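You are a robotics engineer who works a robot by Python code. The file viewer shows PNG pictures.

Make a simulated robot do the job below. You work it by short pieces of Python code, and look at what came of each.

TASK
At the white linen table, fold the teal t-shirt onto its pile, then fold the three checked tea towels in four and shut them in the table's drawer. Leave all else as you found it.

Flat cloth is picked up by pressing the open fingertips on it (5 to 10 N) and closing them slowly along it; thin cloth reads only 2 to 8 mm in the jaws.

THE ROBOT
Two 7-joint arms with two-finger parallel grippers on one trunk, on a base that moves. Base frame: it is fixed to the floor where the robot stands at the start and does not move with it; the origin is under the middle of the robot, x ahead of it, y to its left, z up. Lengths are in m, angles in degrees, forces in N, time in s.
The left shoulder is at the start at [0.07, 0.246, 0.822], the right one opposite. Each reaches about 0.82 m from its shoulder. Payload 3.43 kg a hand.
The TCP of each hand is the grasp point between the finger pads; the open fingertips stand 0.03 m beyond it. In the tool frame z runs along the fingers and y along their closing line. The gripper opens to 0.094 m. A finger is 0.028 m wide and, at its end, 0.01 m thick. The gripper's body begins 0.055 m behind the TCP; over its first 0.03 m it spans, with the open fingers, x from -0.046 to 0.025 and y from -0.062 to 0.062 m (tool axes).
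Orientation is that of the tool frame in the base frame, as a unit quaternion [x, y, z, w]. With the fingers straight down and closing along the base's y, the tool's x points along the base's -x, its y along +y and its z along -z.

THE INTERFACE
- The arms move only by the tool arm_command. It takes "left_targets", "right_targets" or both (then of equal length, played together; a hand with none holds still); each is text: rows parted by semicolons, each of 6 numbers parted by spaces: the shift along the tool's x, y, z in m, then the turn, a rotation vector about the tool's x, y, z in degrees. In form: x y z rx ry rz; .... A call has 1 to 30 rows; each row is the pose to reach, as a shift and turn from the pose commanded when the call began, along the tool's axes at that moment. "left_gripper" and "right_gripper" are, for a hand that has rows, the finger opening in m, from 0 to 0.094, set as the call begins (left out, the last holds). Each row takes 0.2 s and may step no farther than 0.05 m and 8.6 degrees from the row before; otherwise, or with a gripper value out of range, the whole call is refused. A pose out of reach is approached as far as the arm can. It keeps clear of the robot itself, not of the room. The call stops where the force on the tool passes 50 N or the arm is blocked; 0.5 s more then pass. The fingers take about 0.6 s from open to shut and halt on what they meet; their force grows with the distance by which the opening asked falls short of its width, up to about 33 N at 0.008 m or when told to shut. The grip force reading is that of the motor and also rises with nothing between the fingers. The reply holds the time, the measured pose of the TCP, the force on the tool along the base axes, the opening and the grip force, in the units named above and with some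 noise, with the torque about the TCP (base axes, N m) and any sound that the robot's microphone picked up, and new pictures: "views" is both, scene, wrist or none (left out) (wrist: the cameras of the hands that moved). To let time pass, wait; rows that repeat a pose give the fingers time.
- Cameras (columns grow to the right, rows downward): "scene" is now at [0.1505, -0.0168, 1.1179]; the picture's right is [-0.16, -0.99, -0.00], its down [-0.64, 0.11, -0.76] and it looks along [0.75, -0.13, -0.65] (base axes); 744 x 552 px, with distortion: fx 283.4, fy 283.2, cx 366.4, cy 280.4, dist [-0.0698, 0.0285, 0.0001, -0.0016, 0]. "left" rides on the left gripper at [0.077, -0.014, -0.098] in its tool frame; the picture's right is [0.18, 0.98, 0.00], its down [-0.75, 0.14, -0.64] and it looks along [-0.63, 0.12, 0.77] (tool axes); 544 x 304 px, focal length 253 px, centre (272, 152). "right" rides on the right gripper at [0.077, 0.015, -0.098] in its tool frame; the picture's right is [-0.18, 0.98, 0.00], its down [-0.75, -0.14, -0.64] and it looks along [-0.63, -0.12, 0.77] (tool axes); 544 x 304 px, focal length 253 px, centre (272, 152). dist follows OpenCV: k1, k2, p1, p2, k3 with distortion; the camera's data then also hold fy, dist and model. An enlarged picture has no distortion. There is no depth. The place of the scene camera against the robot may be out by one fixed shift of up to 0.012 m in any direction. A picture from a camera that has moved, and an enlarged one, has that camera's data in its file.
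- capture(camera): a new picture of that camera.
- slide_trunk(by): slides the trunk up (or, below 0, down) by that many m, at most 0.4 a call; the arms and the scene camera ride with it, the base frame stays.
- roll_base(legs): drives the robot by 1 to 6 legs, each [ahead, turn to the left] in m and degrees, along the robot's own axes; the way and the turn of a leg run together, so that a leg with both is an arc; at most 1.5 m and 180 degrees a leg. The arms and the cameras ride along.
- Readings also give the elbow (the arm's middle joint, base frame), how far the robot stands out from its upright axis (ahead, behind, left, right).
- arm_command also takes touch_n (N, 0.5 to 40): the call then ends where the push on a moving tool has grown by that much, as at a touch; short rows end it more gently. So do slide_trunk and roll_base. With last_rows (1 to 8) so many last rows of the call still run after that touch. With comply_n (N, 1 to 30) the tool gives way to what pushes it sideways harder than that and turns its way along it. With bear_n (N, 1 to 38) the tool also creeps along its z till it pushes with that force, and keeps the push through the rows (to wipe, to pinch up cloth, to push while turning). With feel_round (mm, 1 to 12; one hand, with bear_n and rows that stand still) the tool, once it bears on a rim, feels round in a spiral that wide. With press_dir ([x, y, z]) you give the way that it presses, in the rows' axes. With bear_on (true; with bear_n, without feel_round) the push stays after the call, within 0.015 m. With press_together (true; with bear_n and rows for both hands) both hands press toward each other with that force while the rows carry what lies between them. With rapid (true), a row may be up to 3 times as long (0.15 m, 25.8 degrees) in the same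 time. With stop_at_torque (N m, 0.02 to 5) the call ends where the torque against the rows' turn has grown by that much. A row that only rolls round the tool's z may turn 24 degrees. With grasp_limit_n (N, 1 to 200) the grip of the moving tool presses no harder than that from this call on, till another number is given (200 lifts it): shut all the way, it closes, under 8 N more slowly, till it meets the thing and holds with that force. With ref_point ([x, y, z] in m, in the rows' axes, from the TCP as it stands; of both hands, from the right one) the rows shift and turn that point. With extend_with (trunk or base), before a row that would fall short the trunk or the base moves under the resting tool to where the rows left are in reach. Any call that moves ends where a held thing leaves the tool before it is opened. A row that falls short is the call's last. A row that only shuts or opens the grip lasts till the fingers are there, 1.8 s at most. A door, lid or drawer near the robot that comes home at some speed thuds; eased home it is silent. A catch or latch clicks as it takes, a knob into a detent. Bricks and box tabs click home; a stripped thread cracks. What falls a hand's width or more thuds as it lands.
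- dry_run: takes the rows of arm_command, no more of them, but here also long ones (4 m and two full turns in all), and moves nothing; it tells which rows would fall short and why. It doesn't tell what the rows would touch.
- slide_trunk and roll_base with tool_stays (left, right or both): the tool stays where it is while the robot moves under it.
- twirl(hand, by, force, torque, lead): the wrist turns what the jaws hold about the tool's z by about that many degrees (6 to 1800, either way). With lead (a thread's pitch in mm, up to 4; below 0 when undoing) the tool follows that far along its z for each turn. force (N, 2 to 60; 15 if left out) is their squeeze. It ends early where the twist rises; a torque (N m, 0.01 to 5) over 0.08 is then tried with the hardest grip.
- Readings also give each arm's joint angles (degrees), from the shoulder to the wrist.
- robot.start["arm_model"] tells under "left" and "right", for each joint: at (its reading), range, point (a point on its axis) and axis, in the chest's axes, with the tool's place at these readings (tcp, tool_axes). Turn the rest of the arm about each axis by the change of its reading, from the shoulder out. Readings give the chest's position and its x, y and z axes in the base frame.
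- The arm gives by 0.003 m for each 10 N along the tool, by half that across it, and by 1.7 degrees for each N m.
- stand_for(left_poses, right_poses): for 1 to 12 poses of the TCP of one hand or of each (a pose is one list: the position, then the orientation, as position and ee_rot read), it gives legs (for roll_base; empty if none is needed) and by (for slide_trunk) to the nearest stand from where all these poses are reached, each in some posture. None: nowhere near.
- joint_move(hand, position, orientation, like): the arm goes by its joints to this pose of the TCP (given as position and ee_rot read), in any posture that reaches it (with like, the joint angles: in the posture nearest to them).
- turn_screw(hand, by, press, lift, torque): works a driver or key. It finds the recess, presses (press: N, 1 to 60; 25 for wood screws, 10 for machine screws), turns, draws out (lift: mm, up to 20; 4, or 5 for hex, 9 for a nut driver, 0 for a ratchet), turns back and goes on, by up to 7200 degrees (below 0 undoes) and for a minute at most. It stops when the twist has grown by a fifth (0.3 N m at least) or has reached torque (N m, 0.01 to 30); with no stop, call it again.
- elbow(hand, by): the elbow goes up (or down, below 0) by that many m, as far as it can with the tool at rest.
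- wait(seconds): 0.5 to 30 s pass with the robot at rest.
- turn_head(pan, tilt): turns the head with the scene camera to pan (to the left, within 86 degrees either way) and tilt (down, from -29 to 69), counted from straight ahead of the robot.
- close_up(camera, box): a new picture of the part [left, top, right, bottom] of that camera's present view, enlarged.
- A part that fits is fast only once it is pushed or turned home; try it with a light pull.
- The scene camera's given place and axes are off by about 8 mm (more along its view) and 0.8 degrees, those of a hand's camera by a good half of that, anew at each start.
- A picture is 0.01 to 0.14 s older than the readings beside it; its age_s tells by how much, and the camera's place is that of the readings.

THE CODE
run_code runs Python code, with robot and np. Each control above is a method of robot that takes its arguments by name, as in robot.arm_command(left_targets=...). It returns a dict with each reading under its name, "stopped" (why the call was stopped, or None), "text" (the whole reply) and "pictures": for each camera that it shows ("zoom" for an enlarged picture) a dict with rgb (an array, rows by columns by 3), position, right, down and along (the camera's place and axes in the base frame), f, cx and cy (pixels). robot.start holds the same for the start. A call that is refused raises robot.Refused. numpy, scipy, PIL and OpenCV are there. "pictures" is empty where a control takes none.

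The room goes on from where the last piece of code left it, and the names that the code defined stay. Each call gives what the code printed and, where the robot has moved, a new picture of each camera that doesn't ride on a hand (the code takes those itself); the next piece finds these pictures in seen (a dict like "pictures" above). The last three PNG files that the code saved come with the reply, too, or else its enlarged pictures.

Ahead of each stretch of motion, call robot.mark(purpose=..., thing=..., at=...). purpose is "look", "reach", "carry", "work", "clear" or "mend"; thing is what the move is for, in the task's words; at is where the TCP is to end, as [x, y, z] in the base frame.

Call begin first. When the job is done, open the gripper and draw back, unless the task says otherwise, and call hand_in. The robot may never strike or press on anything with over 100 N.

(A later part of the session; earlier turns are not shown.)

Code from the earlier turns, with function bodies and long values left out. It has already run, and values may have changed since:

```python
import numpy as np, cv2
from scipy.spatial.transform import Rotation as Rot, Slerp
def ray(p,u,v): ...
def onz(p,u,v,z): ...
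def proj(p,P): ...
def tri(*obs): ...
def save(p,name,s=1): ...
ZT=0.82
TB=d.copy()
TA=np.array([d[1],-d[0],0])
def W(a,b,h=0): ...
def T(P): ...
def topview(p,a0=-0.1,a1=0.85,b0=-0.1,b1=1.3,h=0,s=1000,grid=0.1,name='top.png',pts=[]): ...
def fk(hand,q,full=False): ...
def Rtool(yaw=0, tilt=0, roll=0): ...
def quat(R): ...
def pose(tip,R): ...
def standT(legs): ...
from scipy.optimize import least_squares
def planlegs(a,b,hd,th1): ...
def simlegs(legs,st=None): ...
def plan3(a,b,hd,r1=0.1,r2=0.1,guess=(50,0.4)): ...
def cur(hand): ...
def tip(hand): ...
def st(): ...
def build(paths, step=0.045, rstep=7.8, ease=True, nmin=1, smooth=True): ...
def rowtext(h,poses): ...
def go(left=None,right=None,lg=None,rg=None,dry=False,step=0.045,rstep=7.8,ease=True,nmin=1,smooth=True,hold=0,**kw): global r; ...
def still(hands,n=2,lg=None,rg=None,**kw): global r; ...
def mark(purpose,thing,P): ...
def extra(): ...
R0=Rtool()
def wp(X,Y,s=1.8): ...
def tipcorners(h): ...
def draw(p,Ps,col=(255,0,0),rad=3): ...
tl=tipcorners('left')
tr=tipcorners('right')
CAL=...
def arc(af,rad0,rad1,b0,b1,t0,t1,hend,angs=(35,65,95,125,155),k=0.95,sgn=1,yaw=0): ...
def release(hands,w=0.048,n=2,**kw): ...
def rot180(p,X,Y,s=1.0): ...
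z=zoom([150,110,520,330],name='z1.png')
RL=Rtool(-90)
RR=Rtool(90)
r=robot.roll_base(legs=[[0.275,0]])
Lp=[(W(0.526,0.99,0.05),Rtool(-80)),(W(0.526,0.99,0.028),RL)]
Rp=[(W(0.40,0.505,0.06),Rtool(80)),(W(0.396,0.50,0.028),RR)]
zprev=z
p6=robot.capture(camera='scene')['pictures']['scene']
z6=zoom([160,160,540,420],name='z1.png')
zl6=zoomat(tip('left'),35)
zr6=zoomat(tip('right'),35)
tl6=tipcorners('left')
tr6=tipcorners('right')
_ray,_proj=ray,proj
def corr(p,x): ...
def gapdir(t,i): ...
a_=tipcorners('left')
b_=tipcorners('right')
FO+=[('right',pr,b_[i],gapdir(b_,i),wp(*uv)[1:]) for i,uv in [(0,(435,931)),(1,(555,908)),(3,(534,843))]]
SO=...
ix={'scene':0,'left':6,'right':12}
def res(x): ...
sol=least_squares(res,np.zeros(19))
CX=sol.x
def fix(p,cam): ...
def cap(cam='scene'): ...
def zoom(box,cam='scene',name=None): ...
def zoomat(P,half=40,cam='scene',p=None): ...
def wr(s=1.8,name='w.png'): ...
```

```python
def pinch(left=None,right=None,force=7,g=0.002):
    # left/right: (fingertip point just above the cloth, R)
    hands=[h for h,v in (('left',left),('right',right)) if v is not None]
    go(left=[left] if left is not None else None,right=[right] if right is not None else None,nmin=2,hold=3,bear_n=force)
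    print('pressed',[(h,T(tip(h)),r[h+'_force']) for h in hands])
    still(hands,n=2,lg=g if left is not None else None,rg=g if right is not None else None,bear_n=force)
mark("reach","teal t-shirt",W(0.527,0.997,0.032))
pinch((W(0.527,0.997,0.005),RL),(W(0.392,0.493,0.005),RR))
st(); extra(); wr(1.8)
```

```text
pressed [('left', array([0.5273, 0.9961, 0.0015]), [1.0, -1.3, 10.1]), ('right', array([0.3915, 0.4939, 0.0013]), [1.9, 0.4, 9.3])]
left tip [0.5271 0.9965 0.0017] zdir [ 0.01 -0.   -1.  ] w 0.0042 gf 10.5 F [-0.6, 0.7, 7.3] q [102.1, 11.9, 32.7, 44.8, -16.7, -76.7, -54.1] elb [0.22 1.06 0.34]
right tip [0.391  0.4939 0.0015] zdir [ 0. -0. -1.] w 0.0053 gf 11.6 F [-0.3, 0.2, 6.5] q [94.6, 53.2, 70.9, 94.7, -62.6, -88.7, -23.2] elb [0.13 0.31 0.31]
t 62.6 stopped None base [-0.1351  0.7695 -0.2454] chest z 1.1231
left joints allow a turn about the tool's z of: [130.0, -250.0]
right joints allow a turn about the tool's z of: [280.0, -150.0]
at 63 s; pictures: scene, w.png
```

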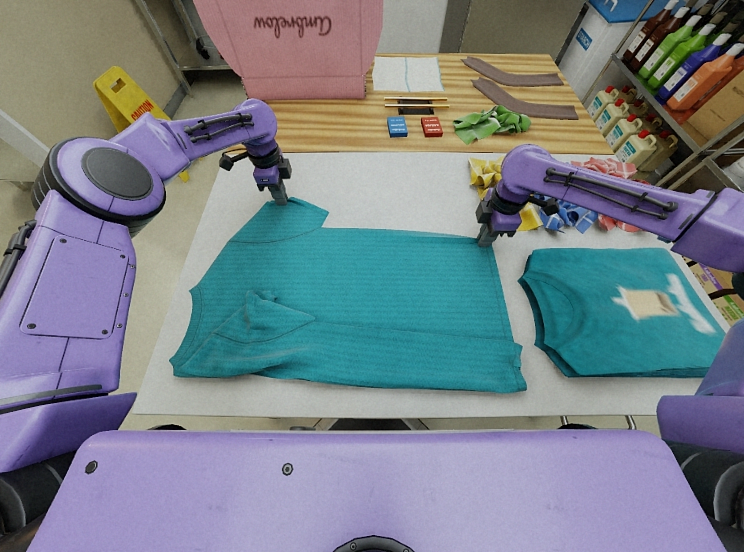

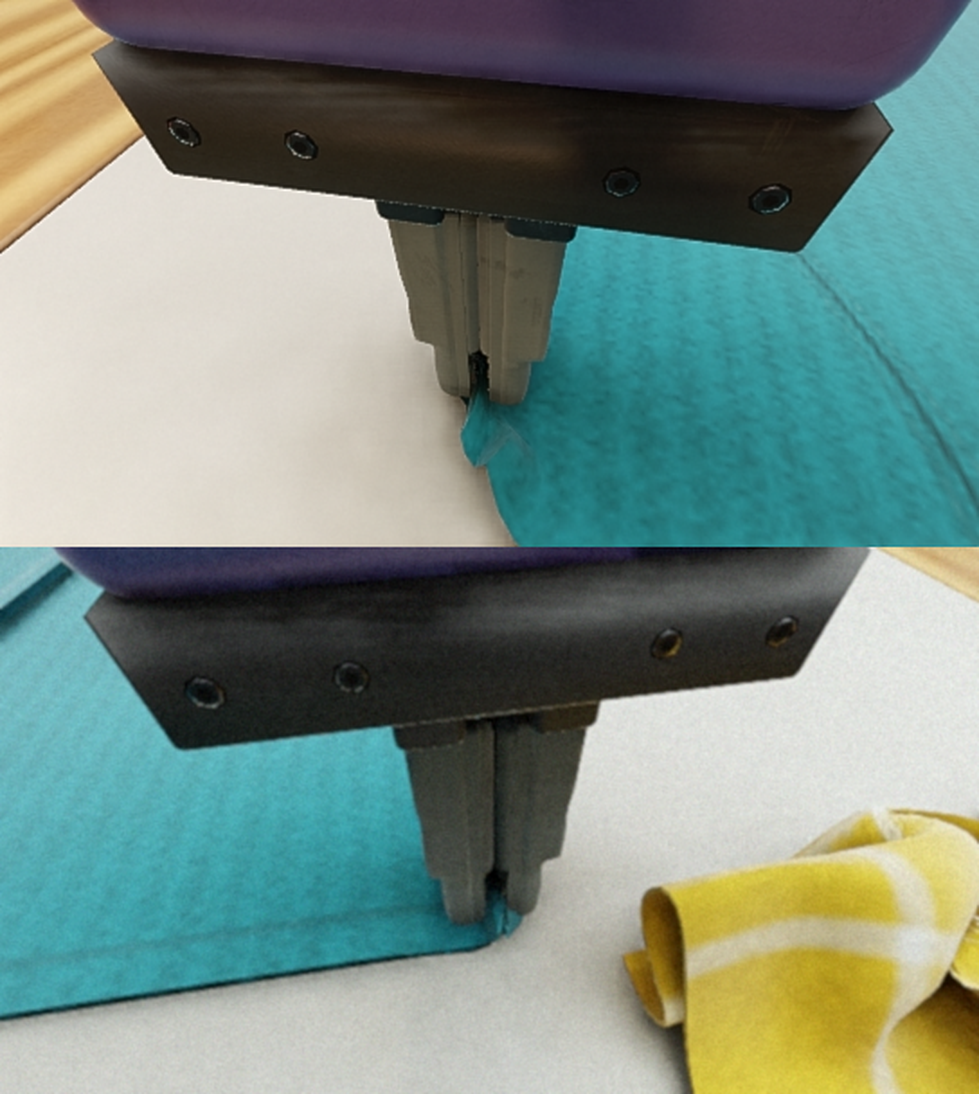

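```python
def hdir(deg): return np.cos(np.radians(deg))*TA+np.sin(np.radians(deg))*TB
def lean(R,dirdeg,ang):
    ax=np.cross([0,0,-1.],hdir(dirdeg)); return Rot.from_rotvec(ax*np.radians(ang)).as_matrix()@R
print(lean(RL,0,30)[:,2]@TA)
Lp=[(W(0.505,0.995,0.06),lean(RL,0,3)),(W(0.45,0.995,0.128),lean(RL,0,12)),(W(0.375,0.996,0.165),lean(RL,0,24))]
Rp=[(W(0.385,0.494,0.024),lean(RR,0,3)),(W(0.363,0.494,0.048),lean(RR,0,12)),(W(0.335,0.494,0.062),lean(RR,0,24))]
d=go(left=Lp,right=Rp,dry=True)
if 'every row' in d['text']:
    mark("work","teal t-shirt",W(0.14,0.997,0.05))
    go(left=Lp,right=Rp,step=0.035)
    st(); save(cap(),'z1.png')
    r=robot.roll_base(legs=[[-0.19,0]],tool_stays='both')
    st(); extra()
    z=zoom([150,120,540,350],name='z2.png'); topview(z,a0=-0.05,a1=0.65,b0=0.4,b1=1.25,s=1300,h=0.003,grid=0.05)
```

```text
0.5000000000000001
7 rows: every row is in reach
left tip [0.3762 0.9962 0.162 ] zdir [ 0.4   0.01 -0.92] w 0.0036 gf 8.4 F [1.3, 0.2, -0.5] q [162.8, 24.1, 14.7, 121.1, -47.0, -39.4, -32.0] elb [0.04 1.13 0.55]
right tip [0.3359 0.4935 0.058 ] zdir [ 0.4   0.   -0.92] w 0.0053 gf 11.3 F [0.3, -0.2, -0.1] q [102.1, 76.7, 69.4, 130.2, -90.9, -80.4, -8.5] elb [0.03 0.25 0.31]
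t 65.5 stopped None base [-0.1351  0.7696 -0.2454] chest z 1.122
left tip [0.3815 0.9962 0.1622] zdir [ 0.4   0.01 -0.92] w 0.0036 gf 7.8 F [1.2, 0.0, -0.7] q [130.6, 19.1, 28.9, 72.7, -33.5, -55.3, -47.6] elb [-0.03  1.1   0.46]
right tip [0.3411 0.4936 0.0578] zdir [ 0.41  0.   -0.91] w 0.0053 gf 11.1 F [0.2, -0.1, 0.1] q [96.9, 49.1, 74.3, 86.5, -81.5, -71.2, -28.4] elb [-0.04  0.32  0.32]
t 70.5 stopped None base [-0.3241  0.7692  0.0546] chest z 1.1248
at 71 s; pictures: scene, z1.png, z2.png, top.png
```

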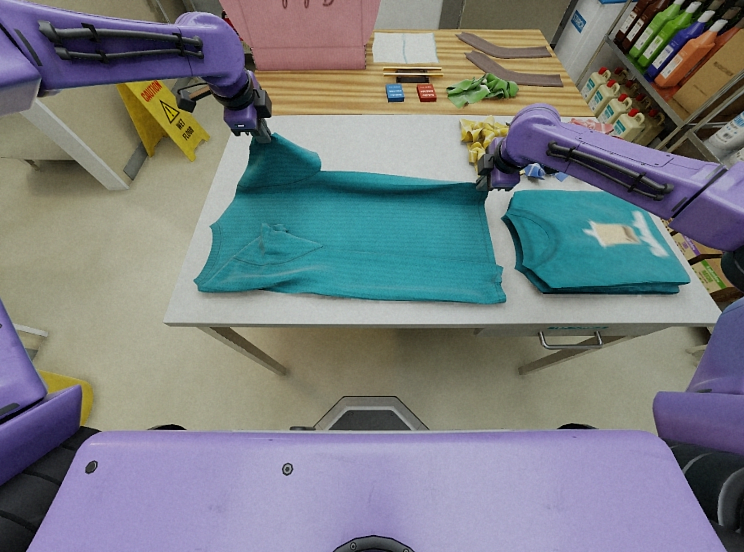

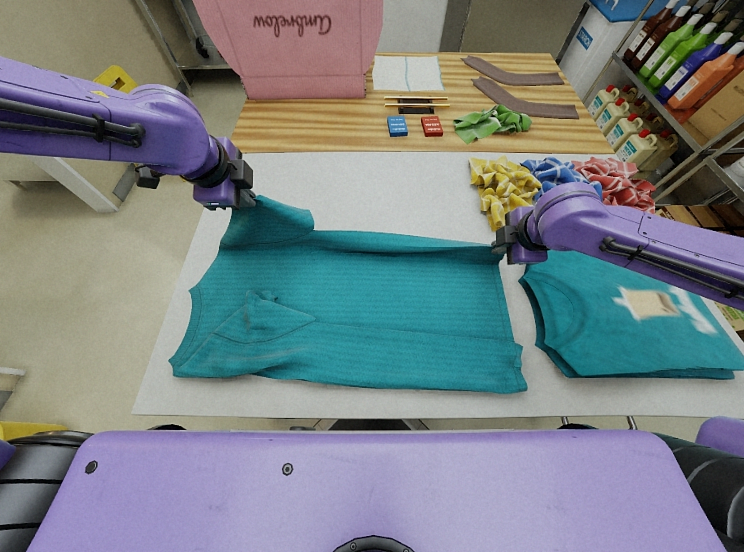

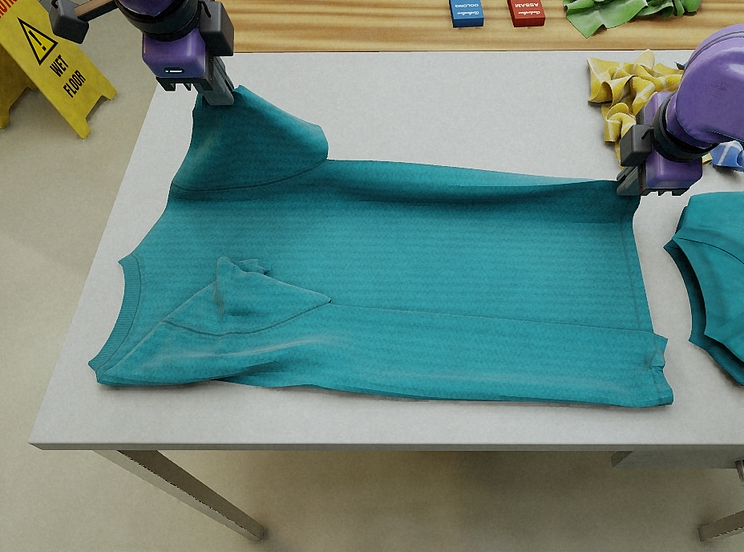

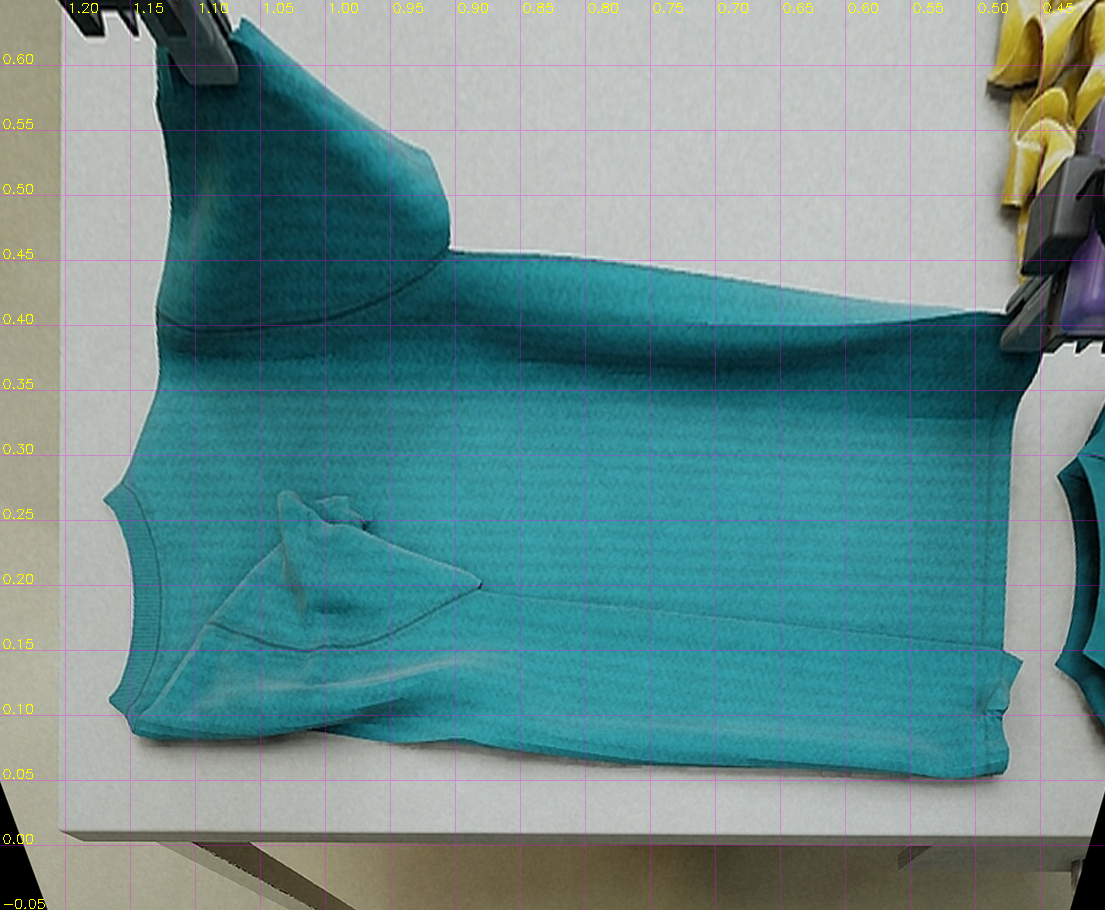

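```python
Lp=[(W(0.30,0.999,0.16),lean(RL,0,40)),(W(0.22,1.0,0.11),lean(RL,0,50)),(W(0.168,1.0,0.036),lean(RL,0,53))]
Rp=[(W(0.305,0.492,0.06),lean(RR,0,40)),(W(0.272,0.491,0.044),lean(RR,0,52)),(W(0.25,0.491,0.022),lean(RR,0,55))]
d=go(left=Lp,right=Rp,dry=True)
if 'every row' in d['text']:
    go(left=Lp,right=Rp,step=0.04)
    st(); extra(); wr(1.5)
    z=zoom([150,120,540,350],name='z2.png'); topview(z,a0=-0.05,a1=0.55,b0=0.4,b1=1.25,s=1300,h=0.003,grid=0.05)
```

```text
8 rows: every row is in reach
left tip [0.1663 0.9998 0.0357] zdir [ 0.8  0.  -0.6] w 0.0034 gf 7.5 F [2.4, 1.1, -0.8] q [139.7, -1.9, 2.7, 140.5, -13.7, 63.6, -107.6] elb [-0.04  1.    0.5 ]
right tip [0.2484 0.4913 0.0225] zdir [ 0.82 -0.   -0.58] w 0.005 gf 11.6 F [0.6, 0.0, 0.2] q [84.8, 72.2, 67.7, 123.8, -154.1, -58.4, 15.7] elb [-0.14  0.26  0.28]
t 75.2 stopped None base [-0.3241  0.7692  0.0546] chest z 1.1252
left joints allow a turn about the tool's z of: [30.0, -360.0]
right joints allow a turn about the tool's z of: [170.0, -230.0]
at 75 s; pictures: scene, w.png, z2.png, top.png
```

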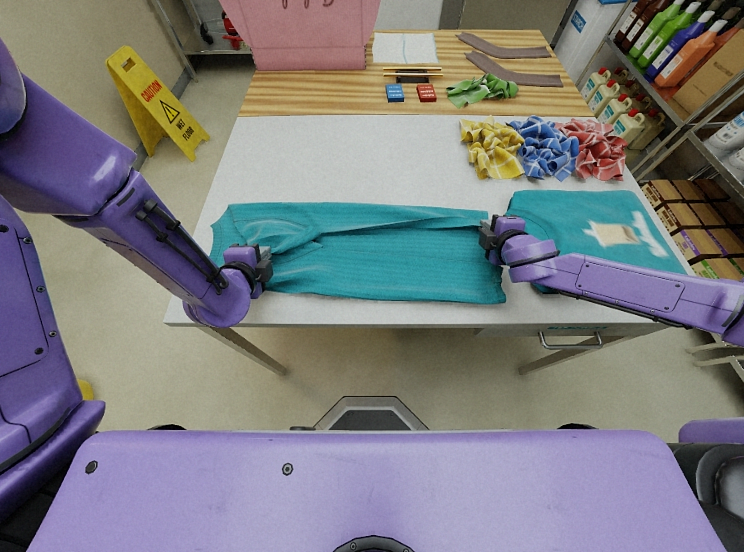

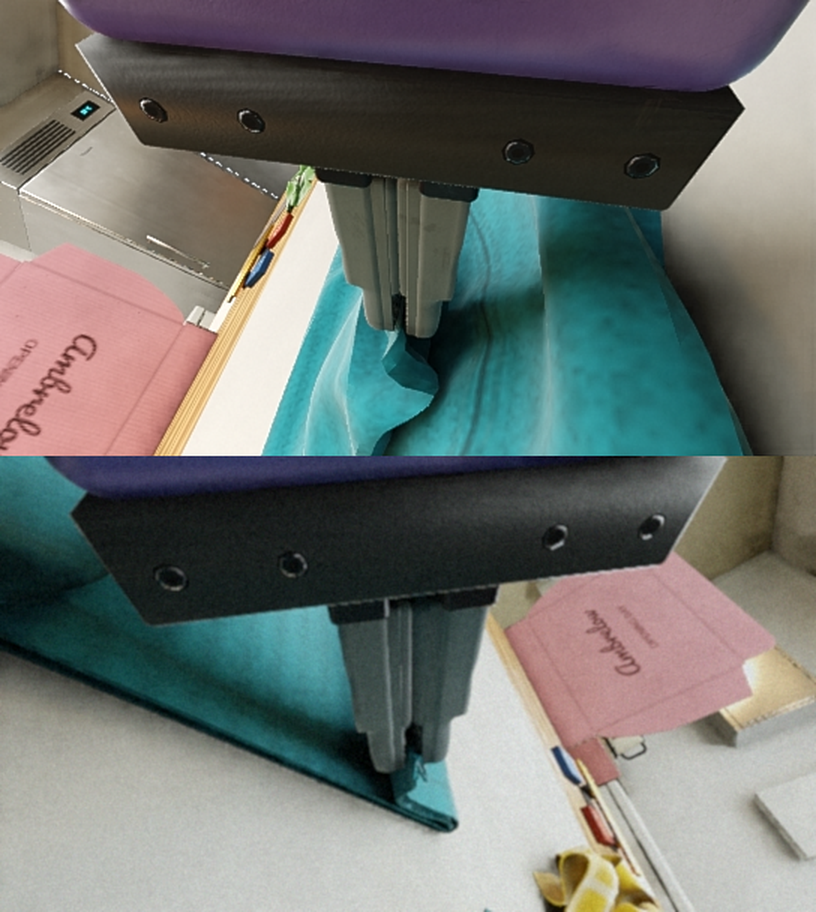

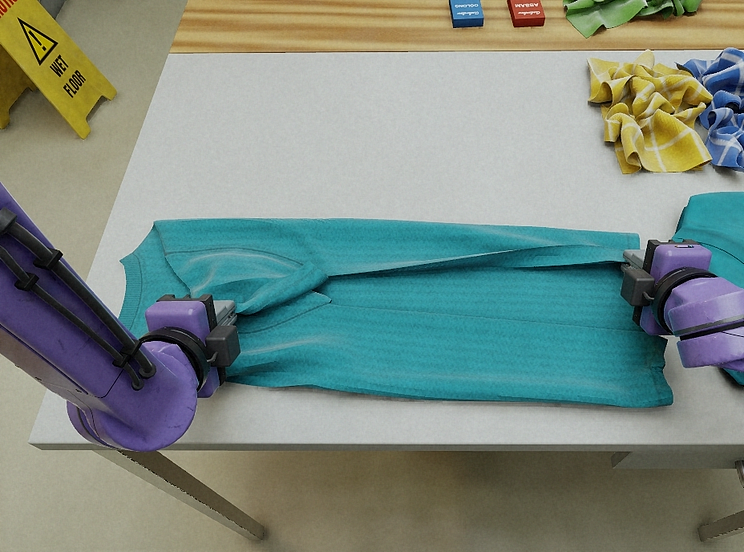

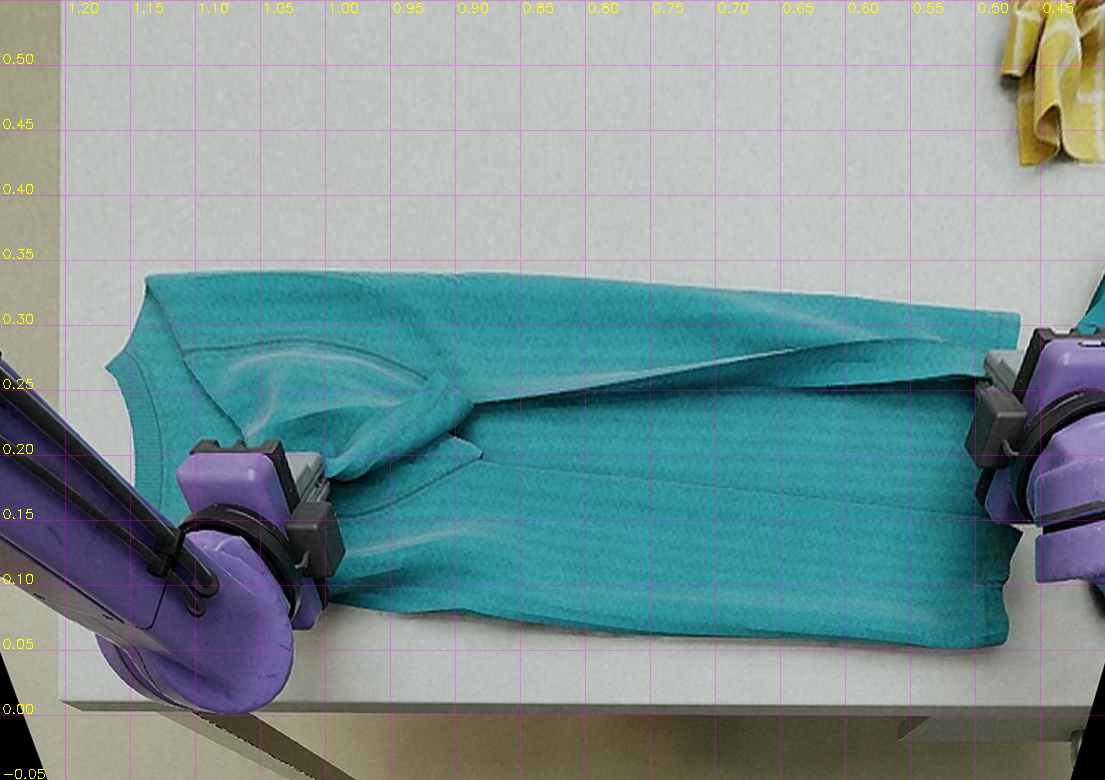

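```python
mark("clear","teal t-shirt",W(0.15,1.0,0.17))
release(['left','right'],0.018,n=1)
Lp=[(W(0.148,1.0,0.048),lean(RL,0,50)),(W(0.14,1.0,0.09),lean(RL,0,35)),(W(0.16,0.99,0.16),lean(Rtool(-80),0,10))]
Rp=[(W(0.215,0.491,0.026),lean(RR,0,53)),(W(0.20,0.491,0.07),lean(RR,0,38)),(W(0.25,0.50,0.15),lean(Rtool(90),0,10))]
d=go(left=Lp,right=Rp,dry=True)
if 'every row' in d['text']:
    go(left=Lp,right=Rp,step=0.04)
    st(); extra()
    z=zoom([150,120,540,350],name='z2.png'); topview(z,a0=-0.05,a1=0.55,b0=0.4,b1=1.25,s=1300,h=0.003,grid=0.05)
```

```text
8 rows: every row is in reach
left tip [0.1596 0.9907 0.16  ] zdir [ 0.17 -0.   -0.99] w 0.0185 gf 0.2 F [0.5, 0.7, -1.0] q [167.4, -8.9, -0.3, 118.6, 25.5, -45.2, -75.6] elb [-0.16  0.97  0.58]
right tip [0.2494 0.5008 0.1503] zdir [ 0.18 -0.   -0.98] w 0.0181 gf 0.0 F [-0.2, 0.0, -0.1] q [109.0, 54.7, 76.9, 97.5, -55.5, -100.1, -17.2] elb [-0.07  0.3   0.36]
t 78.8 stopped None base [-0.3241  0.7692  0.0546] chest z 1.1245
left joints allow a turn about the tool's z of: [170.0, -50.0]
right joints allow a turn about the tool's z of: [270.0, -160.0]
at 79 s; pictures: scene, z2.png, top.png
```

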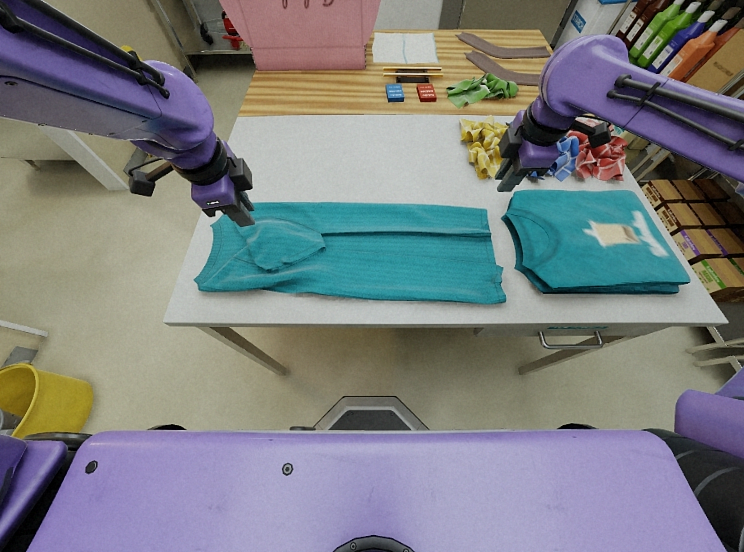

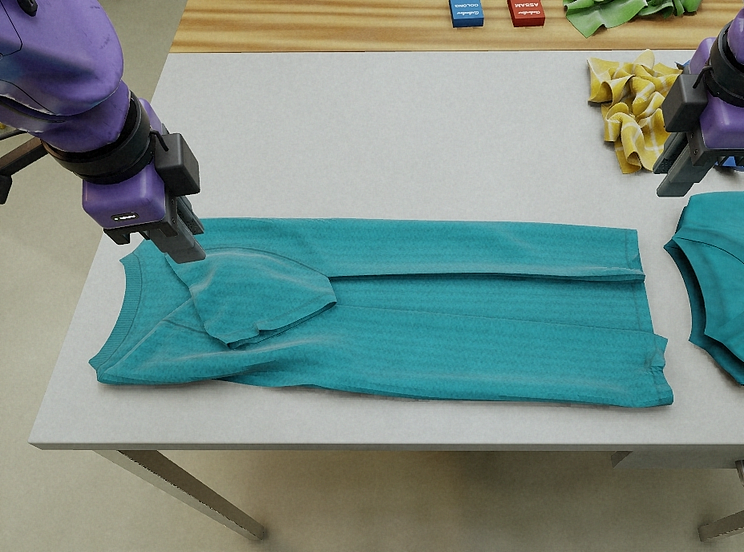

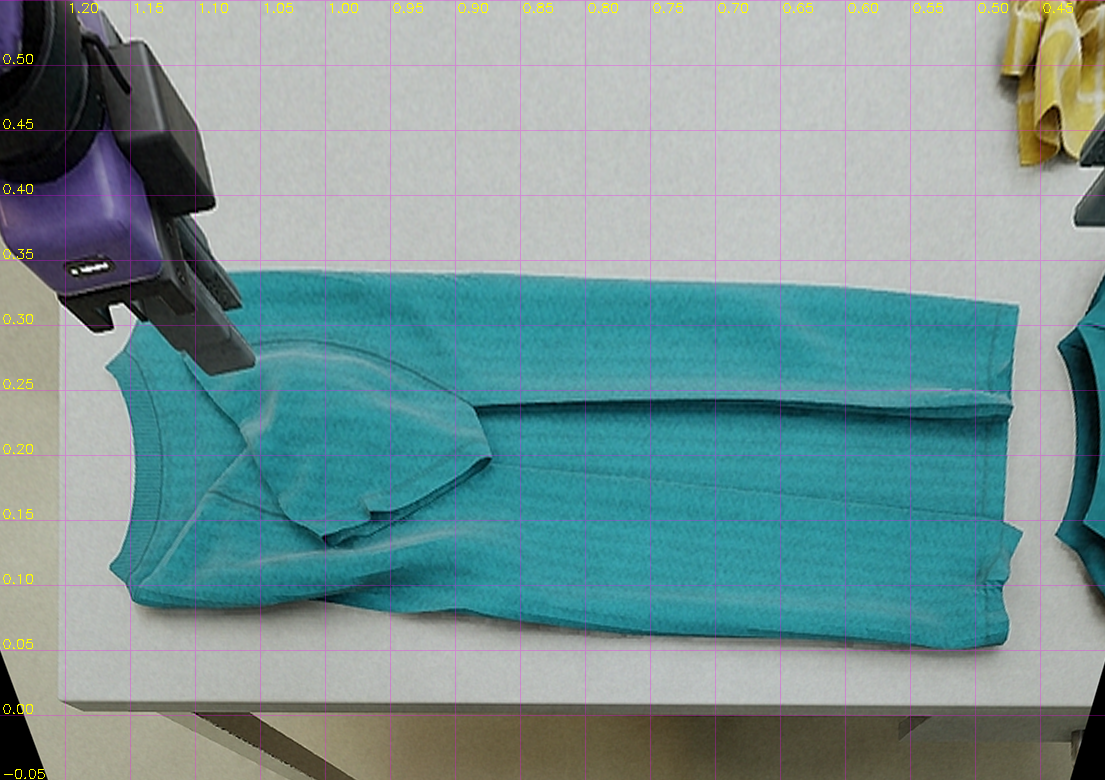

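```python
def vmap(stand,paths):
    a,b,hd=stand; a0,b0,h0=simlegs([])
    Rz=Rot.from_euler('z',h0-hd,degrees=True).as_matrix()
    return [(W(a0,b0)+Rz@(P-W(a,b)),Rz@R) for P,R in paths]
def vgo(segs,dz=0,step=0.05,rstep=8):
    # segs: list of (stand, leftkeys, rightkeys)
    L=[];Rr=[]
    for s,l_,r_ in segs:
        if l_ is not None: L+=[(P-[0,0,dz],R) for P,R in vmap(s,l_)]
        if r_ is not None: Rr+=[(P-[0,0,dz],R) for P,R in vmap(s,r_)]
    a={}
    if L: a['left_targets']=rowtext('left',[(P-0.03*R[:,2],R) for P,R in L])
    if Rr: a['right_targets']=rowtext('right',[(P-0.03*R[:,2],R) for P,R in Rr])
    d=robot.dry_run(**a); print(d['text']); return d
for S1,S2,dz in [((-0.24,0.58,0),(-0.24,0.58,45),0),((-0.24,0.58,0),(-0.24,0.58,45),0.1),((-0.30,0.56,0),(-0.17,0.62,50),0.1)]:
  for yR in (0,):
    RRr=Rtool(yR)
    L1=[(W(0.08,0.6,0.15),R0),(W(0.078,0.493,0.03),R0),(W(0.078,0.493,0.0),R0),(W(0.08,0.46,0.2),R0),(W(0.085,0.47,0.35),lean(R0,-90,10))]
    R1=[(W(0.285,0.49,0.15),RRr),(W(0.285,0.487,0.03),RRr),(W(0.285,0.487,0),RRr),(W(0.287,0.46,0.2),RRr),(W(0.292,0.47,0.35),lean(RRr,-90,10))]
    L2=[(W(0.09,0.55,0.33),lean(R0,-90,20)),(W(0.095,0.68,0.26),lean(R0,-90,35)),(W(0.10,0.8,0.14),lean(R0,-90,45)),(W(0.10,0.85,0.04),lean(R0,-90,48))]
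    R2=[(P+0.207*TA,R@R0.T@RRr) for P,R in L2]
    print(S1,S2,dz); vgo([(S1,L1,R1),(S2,L2,R2)],dz)
```

```text
(-0.24, 0.58, 0) (-0.24, 0.58, 45) 0
left hand would fall short: row 6 (row 6: the arm would meet the robot's body; short by 0.009 m and 2.0 degrees; another posture of the arm reaches the last pose; with extend_with the robot looks for a place from which the rows are in reach)
right hand would fall short: row 6, 9 (row 6: joint 1, 6 at its end (1 is at the shoulder); short by 0.016 m and 2.0 degrees; no clear posture reaches the last pose from here; it does with the base 0.1 m ahead and 0.0 to the left; it does with the tool turned by [15.0, -26.0, 0.0] degrees about the base axes; with extend_with the robot looks for a place from which the rows are in reach)
(-0.24, 0.58, 0) (-0.24, 0.58, 45) 0.1
right hand would fall short: row 9 (row 9: the arm is stretched; short by 0.076 m and 2.0 degrees; no clear posture reaches the last pose from here; it does with the base 0.1 m ahead and 0.0 to the left and the trunk moved by -0.15; with extend_with the robot looks for a place from which the rows are in reach)
(-0.3, 0.56, 0) (-0.17, 0.62, 50) 0.1
left hand would fall short: row 6, 7 (row 6: the arm would meet the robot's body; short by 0.12 m and 21.0 degrees; another posture of the arm reaches the last pose; with extend_with the robot looks for a place from which the rows are in reach)
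right hand would fall short: row 6, 7 (row 6: joint 1, 6 at its end (1 is at the shoulder); short by 0.073 m and 8.0 degrees; another posture of the arm reaches the last pose; with extend_with the robot looks for a place from which the rows are in reach)
at 79 s; pictures: scene
```

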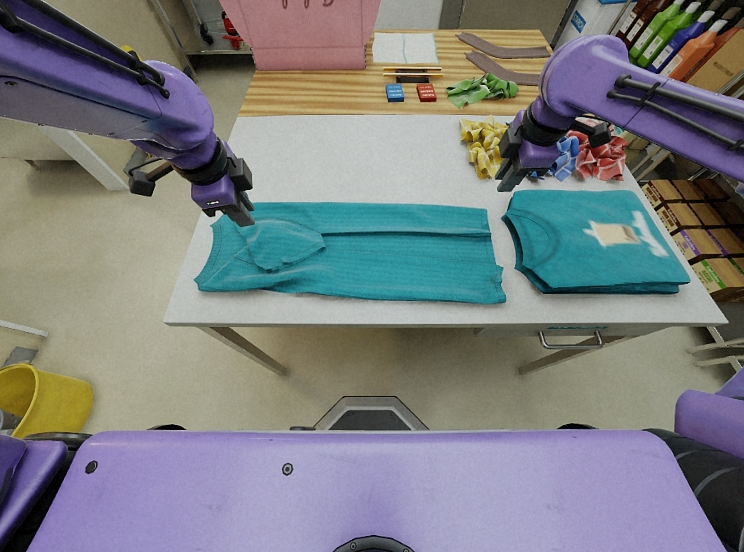

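```python
for S1,S2,dz in [((-0.22,0.66,-8),(-0.22,0.66,38),0.0),((-0.22,0.66,-8),(-0.22,0.66,38),0.06),((-0.22,0.70,-15),(-0.22,0.70,35),0.06),((-0.22,0.68,-10),(-0.22,0.68,40),0.06)]:
    L1=[(W(0.08,0.6,0.15),R0),(W(0.078,0.493,0.03),R0),(W(0.078,0.493,0.0),R0),(W(0.08,0.49,0.2),R0),(W(0.085,0.49,0.40),lean(R0,-90,15)),(W(0.09,0.60,0.33),lean(R0,-90,33))]
    R1=[(W(0.285,0.49,0.15),R0)]+[(P+0.207*TA,R) for P,R in L1[1:]]
    L2=[(W(0.09,0.60,0.33),lean(R0,-90,33)),(W(0.095,0.72,0.25),lean(R0,-90,40)),(W(0.10,0.82,0.14),lean(R0,-90,43)),(W(0.10,0.87,0.04),lean(R0,-90,45))]
    R2=[(P+0.207*TA,R) for P,R in L2]
    print(S1,S2,dz); vgo([(S1,L1,R1),(S2,L2,R2)],dz)
```

```text
(-0.22, 0.66, -8) (-0.22, 0.66, 38) 0.0
right hand would fall short: row 6 (row 6: the arm would meet the robot's body; short by 0.012 m and 2.0 degrees; another posture of the arm reaches the last pose; with extend_with the robot looks for a place from which the rows are in reach)
(-0.22, 0.66, -8) (-0.22, 0.66, 38) 0.06
right hand would fall short: row 10 (row 10: the arm is stretched; short by 0.004 m and 0.0 degrees; the last pose is in reach with the trunk moved by -0.05 m; with extend_with the robot looks for a place from which the rows are in reach)
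(-0.22, 0.7, -15) (-0.22, 0.7, 35) 0.06
every row is in reach
(-0.22, 0.68, -10) (-0.22, 0.68, 40) 0.06
every row is in reach
at 79 s; pictures: scene
```

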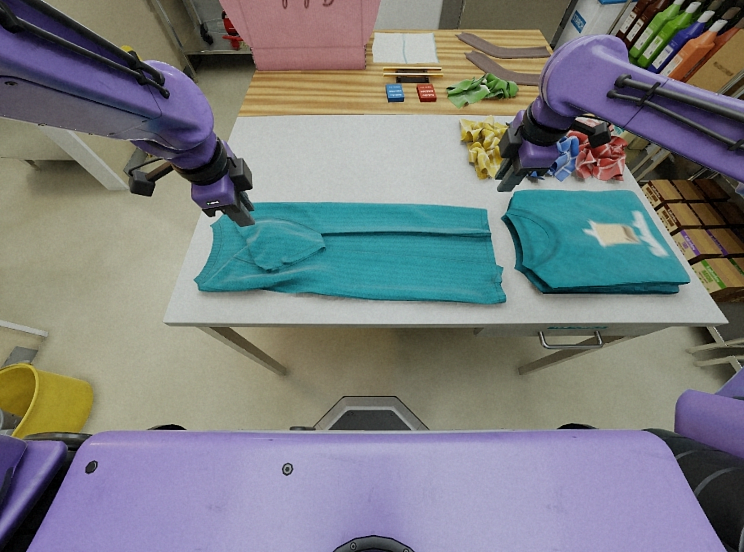

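```python
legs=plan3(-0.22,0.69,-12,0.06,0.06,guess=(-40,0.08)); print(legs,simlegs(legs))
mark("reach","teal t-shirt",W(0.078,0.493,0.06))
r=robot.roll_base(legs=legs)
r=robot.slide_trunk(by=0.06)
st()
def links(h,q=None):
    P,R,pts,ax=fk(h,q if q is not None else r[h+'_joint angles'],True)
    C=np.array(r['chest position']); A=np.array(r['chest axes']).T
    cam=P+R@[0.085,0,-0.105]
    return [C+A@v for v in (pts[1],pts[3],pts[5],P,cam)]
def armgap():
    def samp(h):
        s,e,w,t,c=links(h); u=np.linspace(0,1,12)[:,None]
        return np.r_[s+(e-s)*u,e+(w-e)*u,w+(t-w)*u,c[None]],np.r_[[0.06]*12,np.linspace(0.055,0.04,12),[0.045]*6+[0.06]*3+[0.025]*3,0.025]
    A,ra=samp('left');B,rb=samp('right')
    return (np.linalg.norm(A[:,None]-B[None],axis=2)-ra[:,None]-rb[None]).min()
z=zoomat(W(0.18,0.52,0),75); save(z,'z1.png'); topview(z,a0=0,a1=0.4,b0=0.35,b1=0.75,s=2000,h=0.006,grid=0.05)
```

```text
[[0.06128666392678895, -58.524453057361264], [0.02724196970257152, 0.0], [0.04866310848210004, 46.469845566860165]] [ -0.22   0.69 -12.  ]
left tip [0.2973 0.8093 0.2182] zdir [ 0.17 -0.04 -0.99] w 0.0185 gf 0.0 F [0.6, 0.4, -0.4] q [165.0, -8.9, -0.5, 116.2, 25.2, -45.8, -75.0] elb [-0.01  0.85  0.63]
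right tip [0.2847 0.3108 0.2087] zdir [ 0.17 -0.04 -0.98] w 0.0181 gf 0.0 F [0.2, -0.2, 0.0] q [108.1, 53.2, 76.6, 94.7, -55.6, -99.4, -19.3] elb [-0.06  0.19  0.42]
t 86.0 stopped None base [ -0.2174   0.6902 -11.8454] chest z 1.1829
at 86 s; pictures: scene, z1.png, top.png
```

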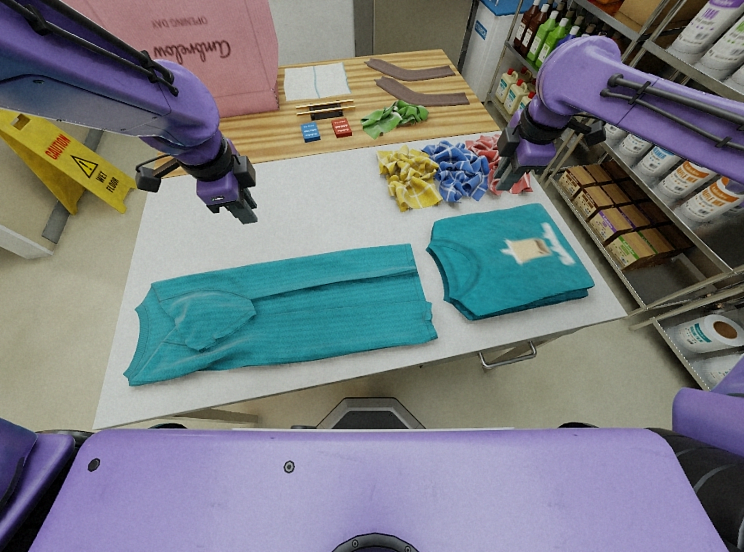

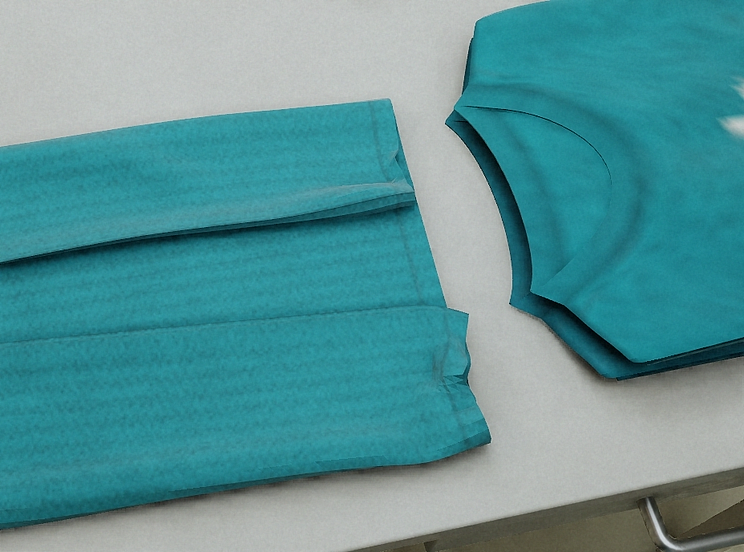

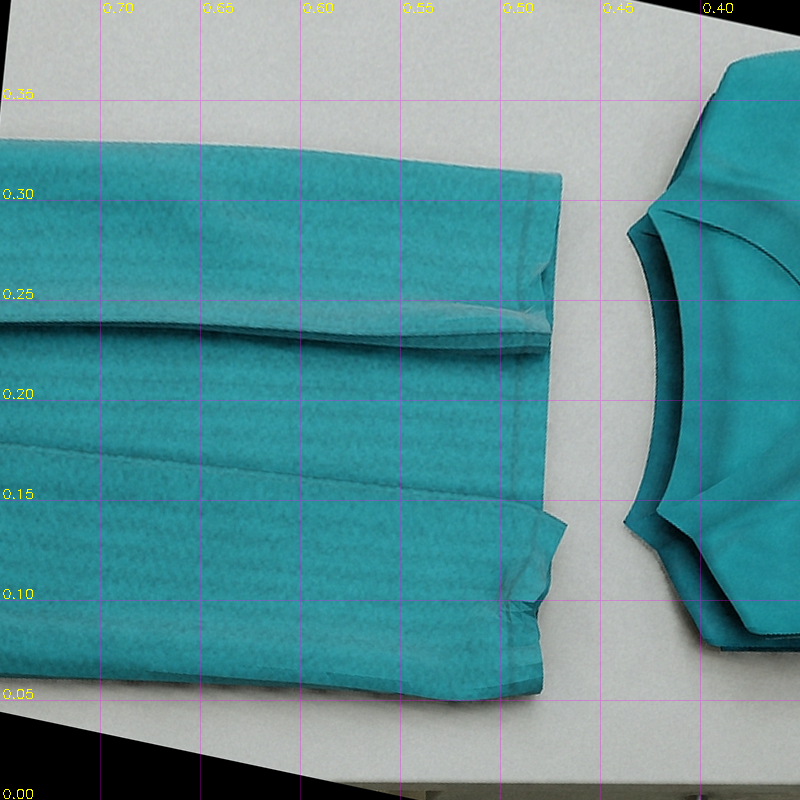

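```python
Lp=[(W(0.12,0.58,0.11),Rtool(-20)),(W(0.085,0.507,0.035),R0)]
Rp=[(W(0.29,0.47,0.13),Rtool(15)),(W(0.277,0.50,0.035),R0)]
d=go(left=Lp,right=Rp,dry=True)
if 'every row' in d['text']:
    go(left=Lp,right=Rp,lg=0.04,rg=0.04)
    st(); extra(); print('gap',armgap()); wr(1.6)
```

```text
13 rows: every row is in reach
left tip [0.0869 0.5067 0.0367] zdir [ 0.  0. -1.] w 0.0403 gf 0.1 F [0.3, 0.1, -0.2] q [114.9, -14.9, 55.2, 95.9, -48.0, -58.3, 120.4] elb [0.13 0.77 0.46]
right tip [0.2786 0.5002 0.0364] zdir [-0. -0. -1.] w 0.0401 gf 0.1 F [0.1, -0.2, 0.1] q [100.4, 21.5, 58.9, 86.1, -55.9, -75.5, 68.2] elb [0.05 0.3  0.4 ]
t 92.2 stopped None base [ -0.2174   0.6902 -11.8454] chest z 1.1825
left joints allow a turn about the tool's z of: [310.0, -30.0]
right joints allow a turn about the tool's z of: [150.0, -250.0]
gap 0.024755451257116597
at 92 s; pictures: scene, w.png
```

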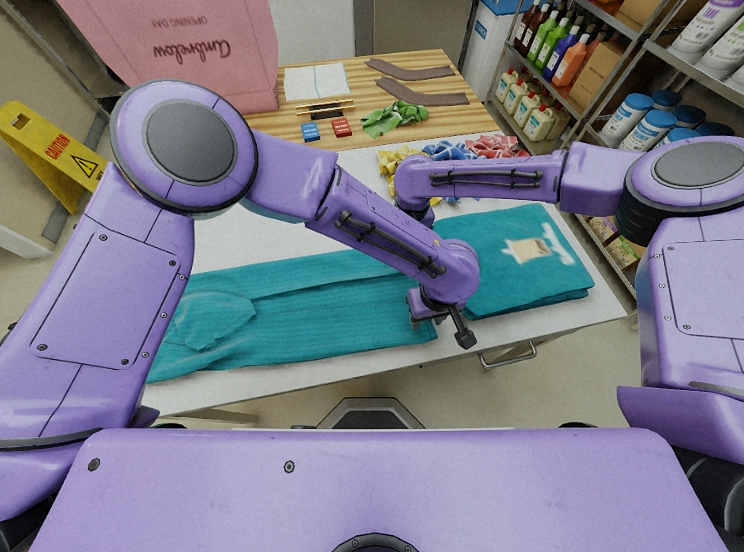

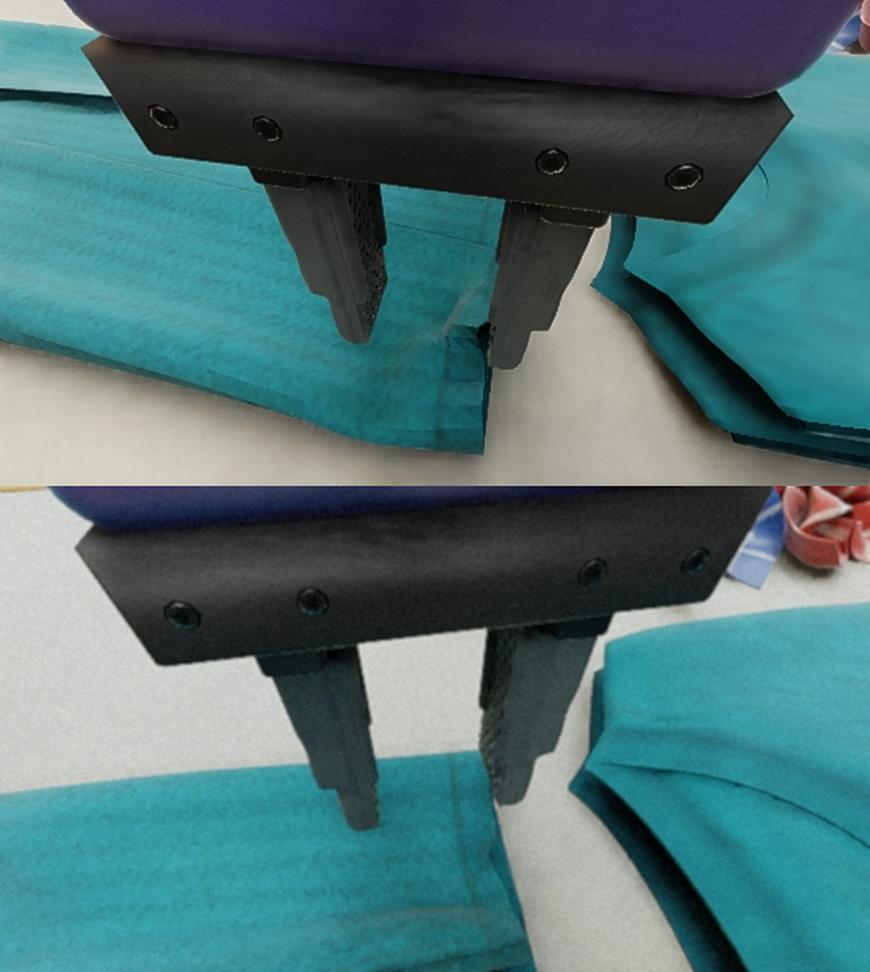

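```python
pinch((W(0.083,0.508,0.007),R0),(W(0.278,0.501,0.007),R0),g=0.003)
st(); wr(1.4)
```

```text
pressed [('left', array([0.0824, 0.5074, 0.004 ]), [0.9, -0.3, 6.7]), ('right', array([0.2786, 0.5005, 0.0038]), [-0.6, -0.3, 8.1])]
left tip [0.0833 0.5078 0.0052] zdir [ 0.  0. -1.] w 0.0059 gf 12.2 F [0.2, 0.4, 2.4] q [112.3, -17.9, 51.5, 94.0, -50.0, -54.1, 120.3] elb [0.13 0.76 0.45]
right tip [0.2791 0.5012 0.0042] zdir [ 0.01 -0.   -1.  ] w 0.004 gf 6.1 F [-0.6, 0.4, 3.1] q [97.7, 19.7, 56.5, 84.2, -59.2, -70.6, 67.2] elb [0.06 0.3  0.38]
t 95.7 stopped stopped in row 2 (right hand): the held thing left the tool; the commanded pose is now the measured one base [ -0.2174   0.6902 -11.8454] chest z 1.1823
at 96 s; pictures: scene, w.png
```

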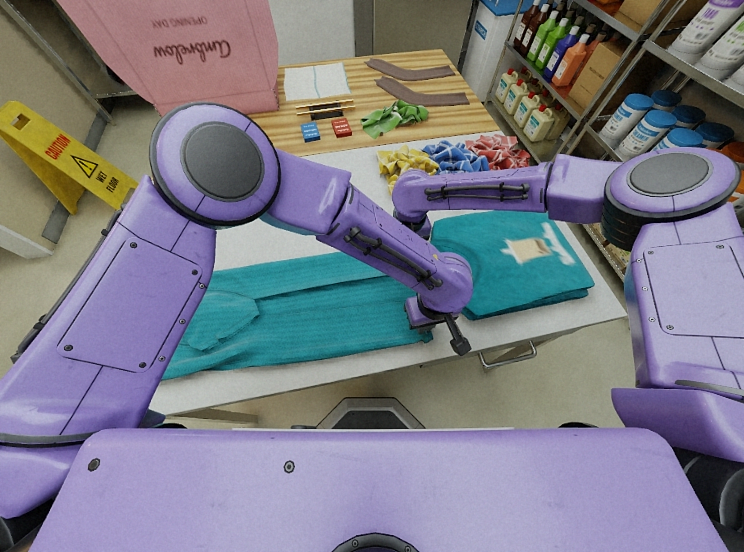

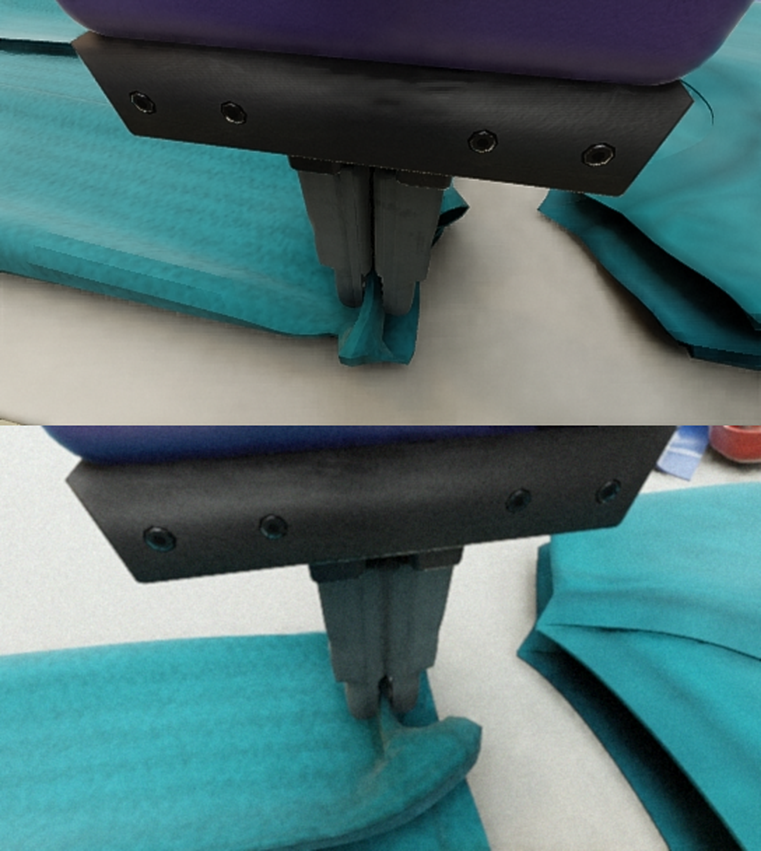

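```python
mark("work","teal t-shirt",W(0.09,0.87,0.07))
still(['left','right'],n=1,lg=0,rg=0,grasp_limit_n=14)
st()
Lp=[(W(0.081,0.508,0.05),lean(R0,-90,0)),(W(0.081,0.505,0.14),lean(R0,-90,0))]
Rp=[(W(0.282,0.501,0.05),lean(R0,-90,0)),(W(0.283,0.499,0.14),lean(R0,-90,0))]
go(left=Lp,right=Rp,step=0.035)
st(); print('gap',armgap()); wr(1.4)
```

```text
left tip [0.0833 0.5078 0.0053] zdir [ 0.  0. -1.] w 0.0059 gf 11.2 F [0.4, 0.3, 1.7] q [112.3, -18.0, 51.5, 94.0, -50.0, -54.1, 120.4] elb [0.13 0.76 0.45]
right tip [0.2788 0.5015 0.0041] zdir [ 0.01 -0.   -1.  ] w 0.0036 gf 14.6 F [-0.1, 0.0, 3.3] q [97.8, 19.7, 56.4, 84.4, -59.4, -70.4, 67.3] elb [0.06 0.3  0.38]
t 96.5 stopped None base [ -0.2174   0.6902 -11.8454] chest z 1.1825
left tip [0.0816 0.5048 0.1389] zdir [-0.  0. -1.] w 0.0059 gf 12.1 F [0.6, 0.1, -0.9] q [123.7, -8.0, 65.8, 99.1, -37.0, -71.2, 122.6] elb [0.12 0.8  0.51]
right tip [0.2842 0.4986 0.1389] zdir [-0.  0. -1.] w 0.0036 gf 14.7 F [-0.2, 0.3, -0.6] q [111.6, 23.4, 61.3, 88.1, -43.6, -85.5, 69.4] elb [0.04 0.29 0.45]
t 98.1 stopped None base [ -0.2174   0.6902 -11.8454] chest z 1.183
gap 0.034514451515178866
at 98 s; pictures: scene, w.png
```

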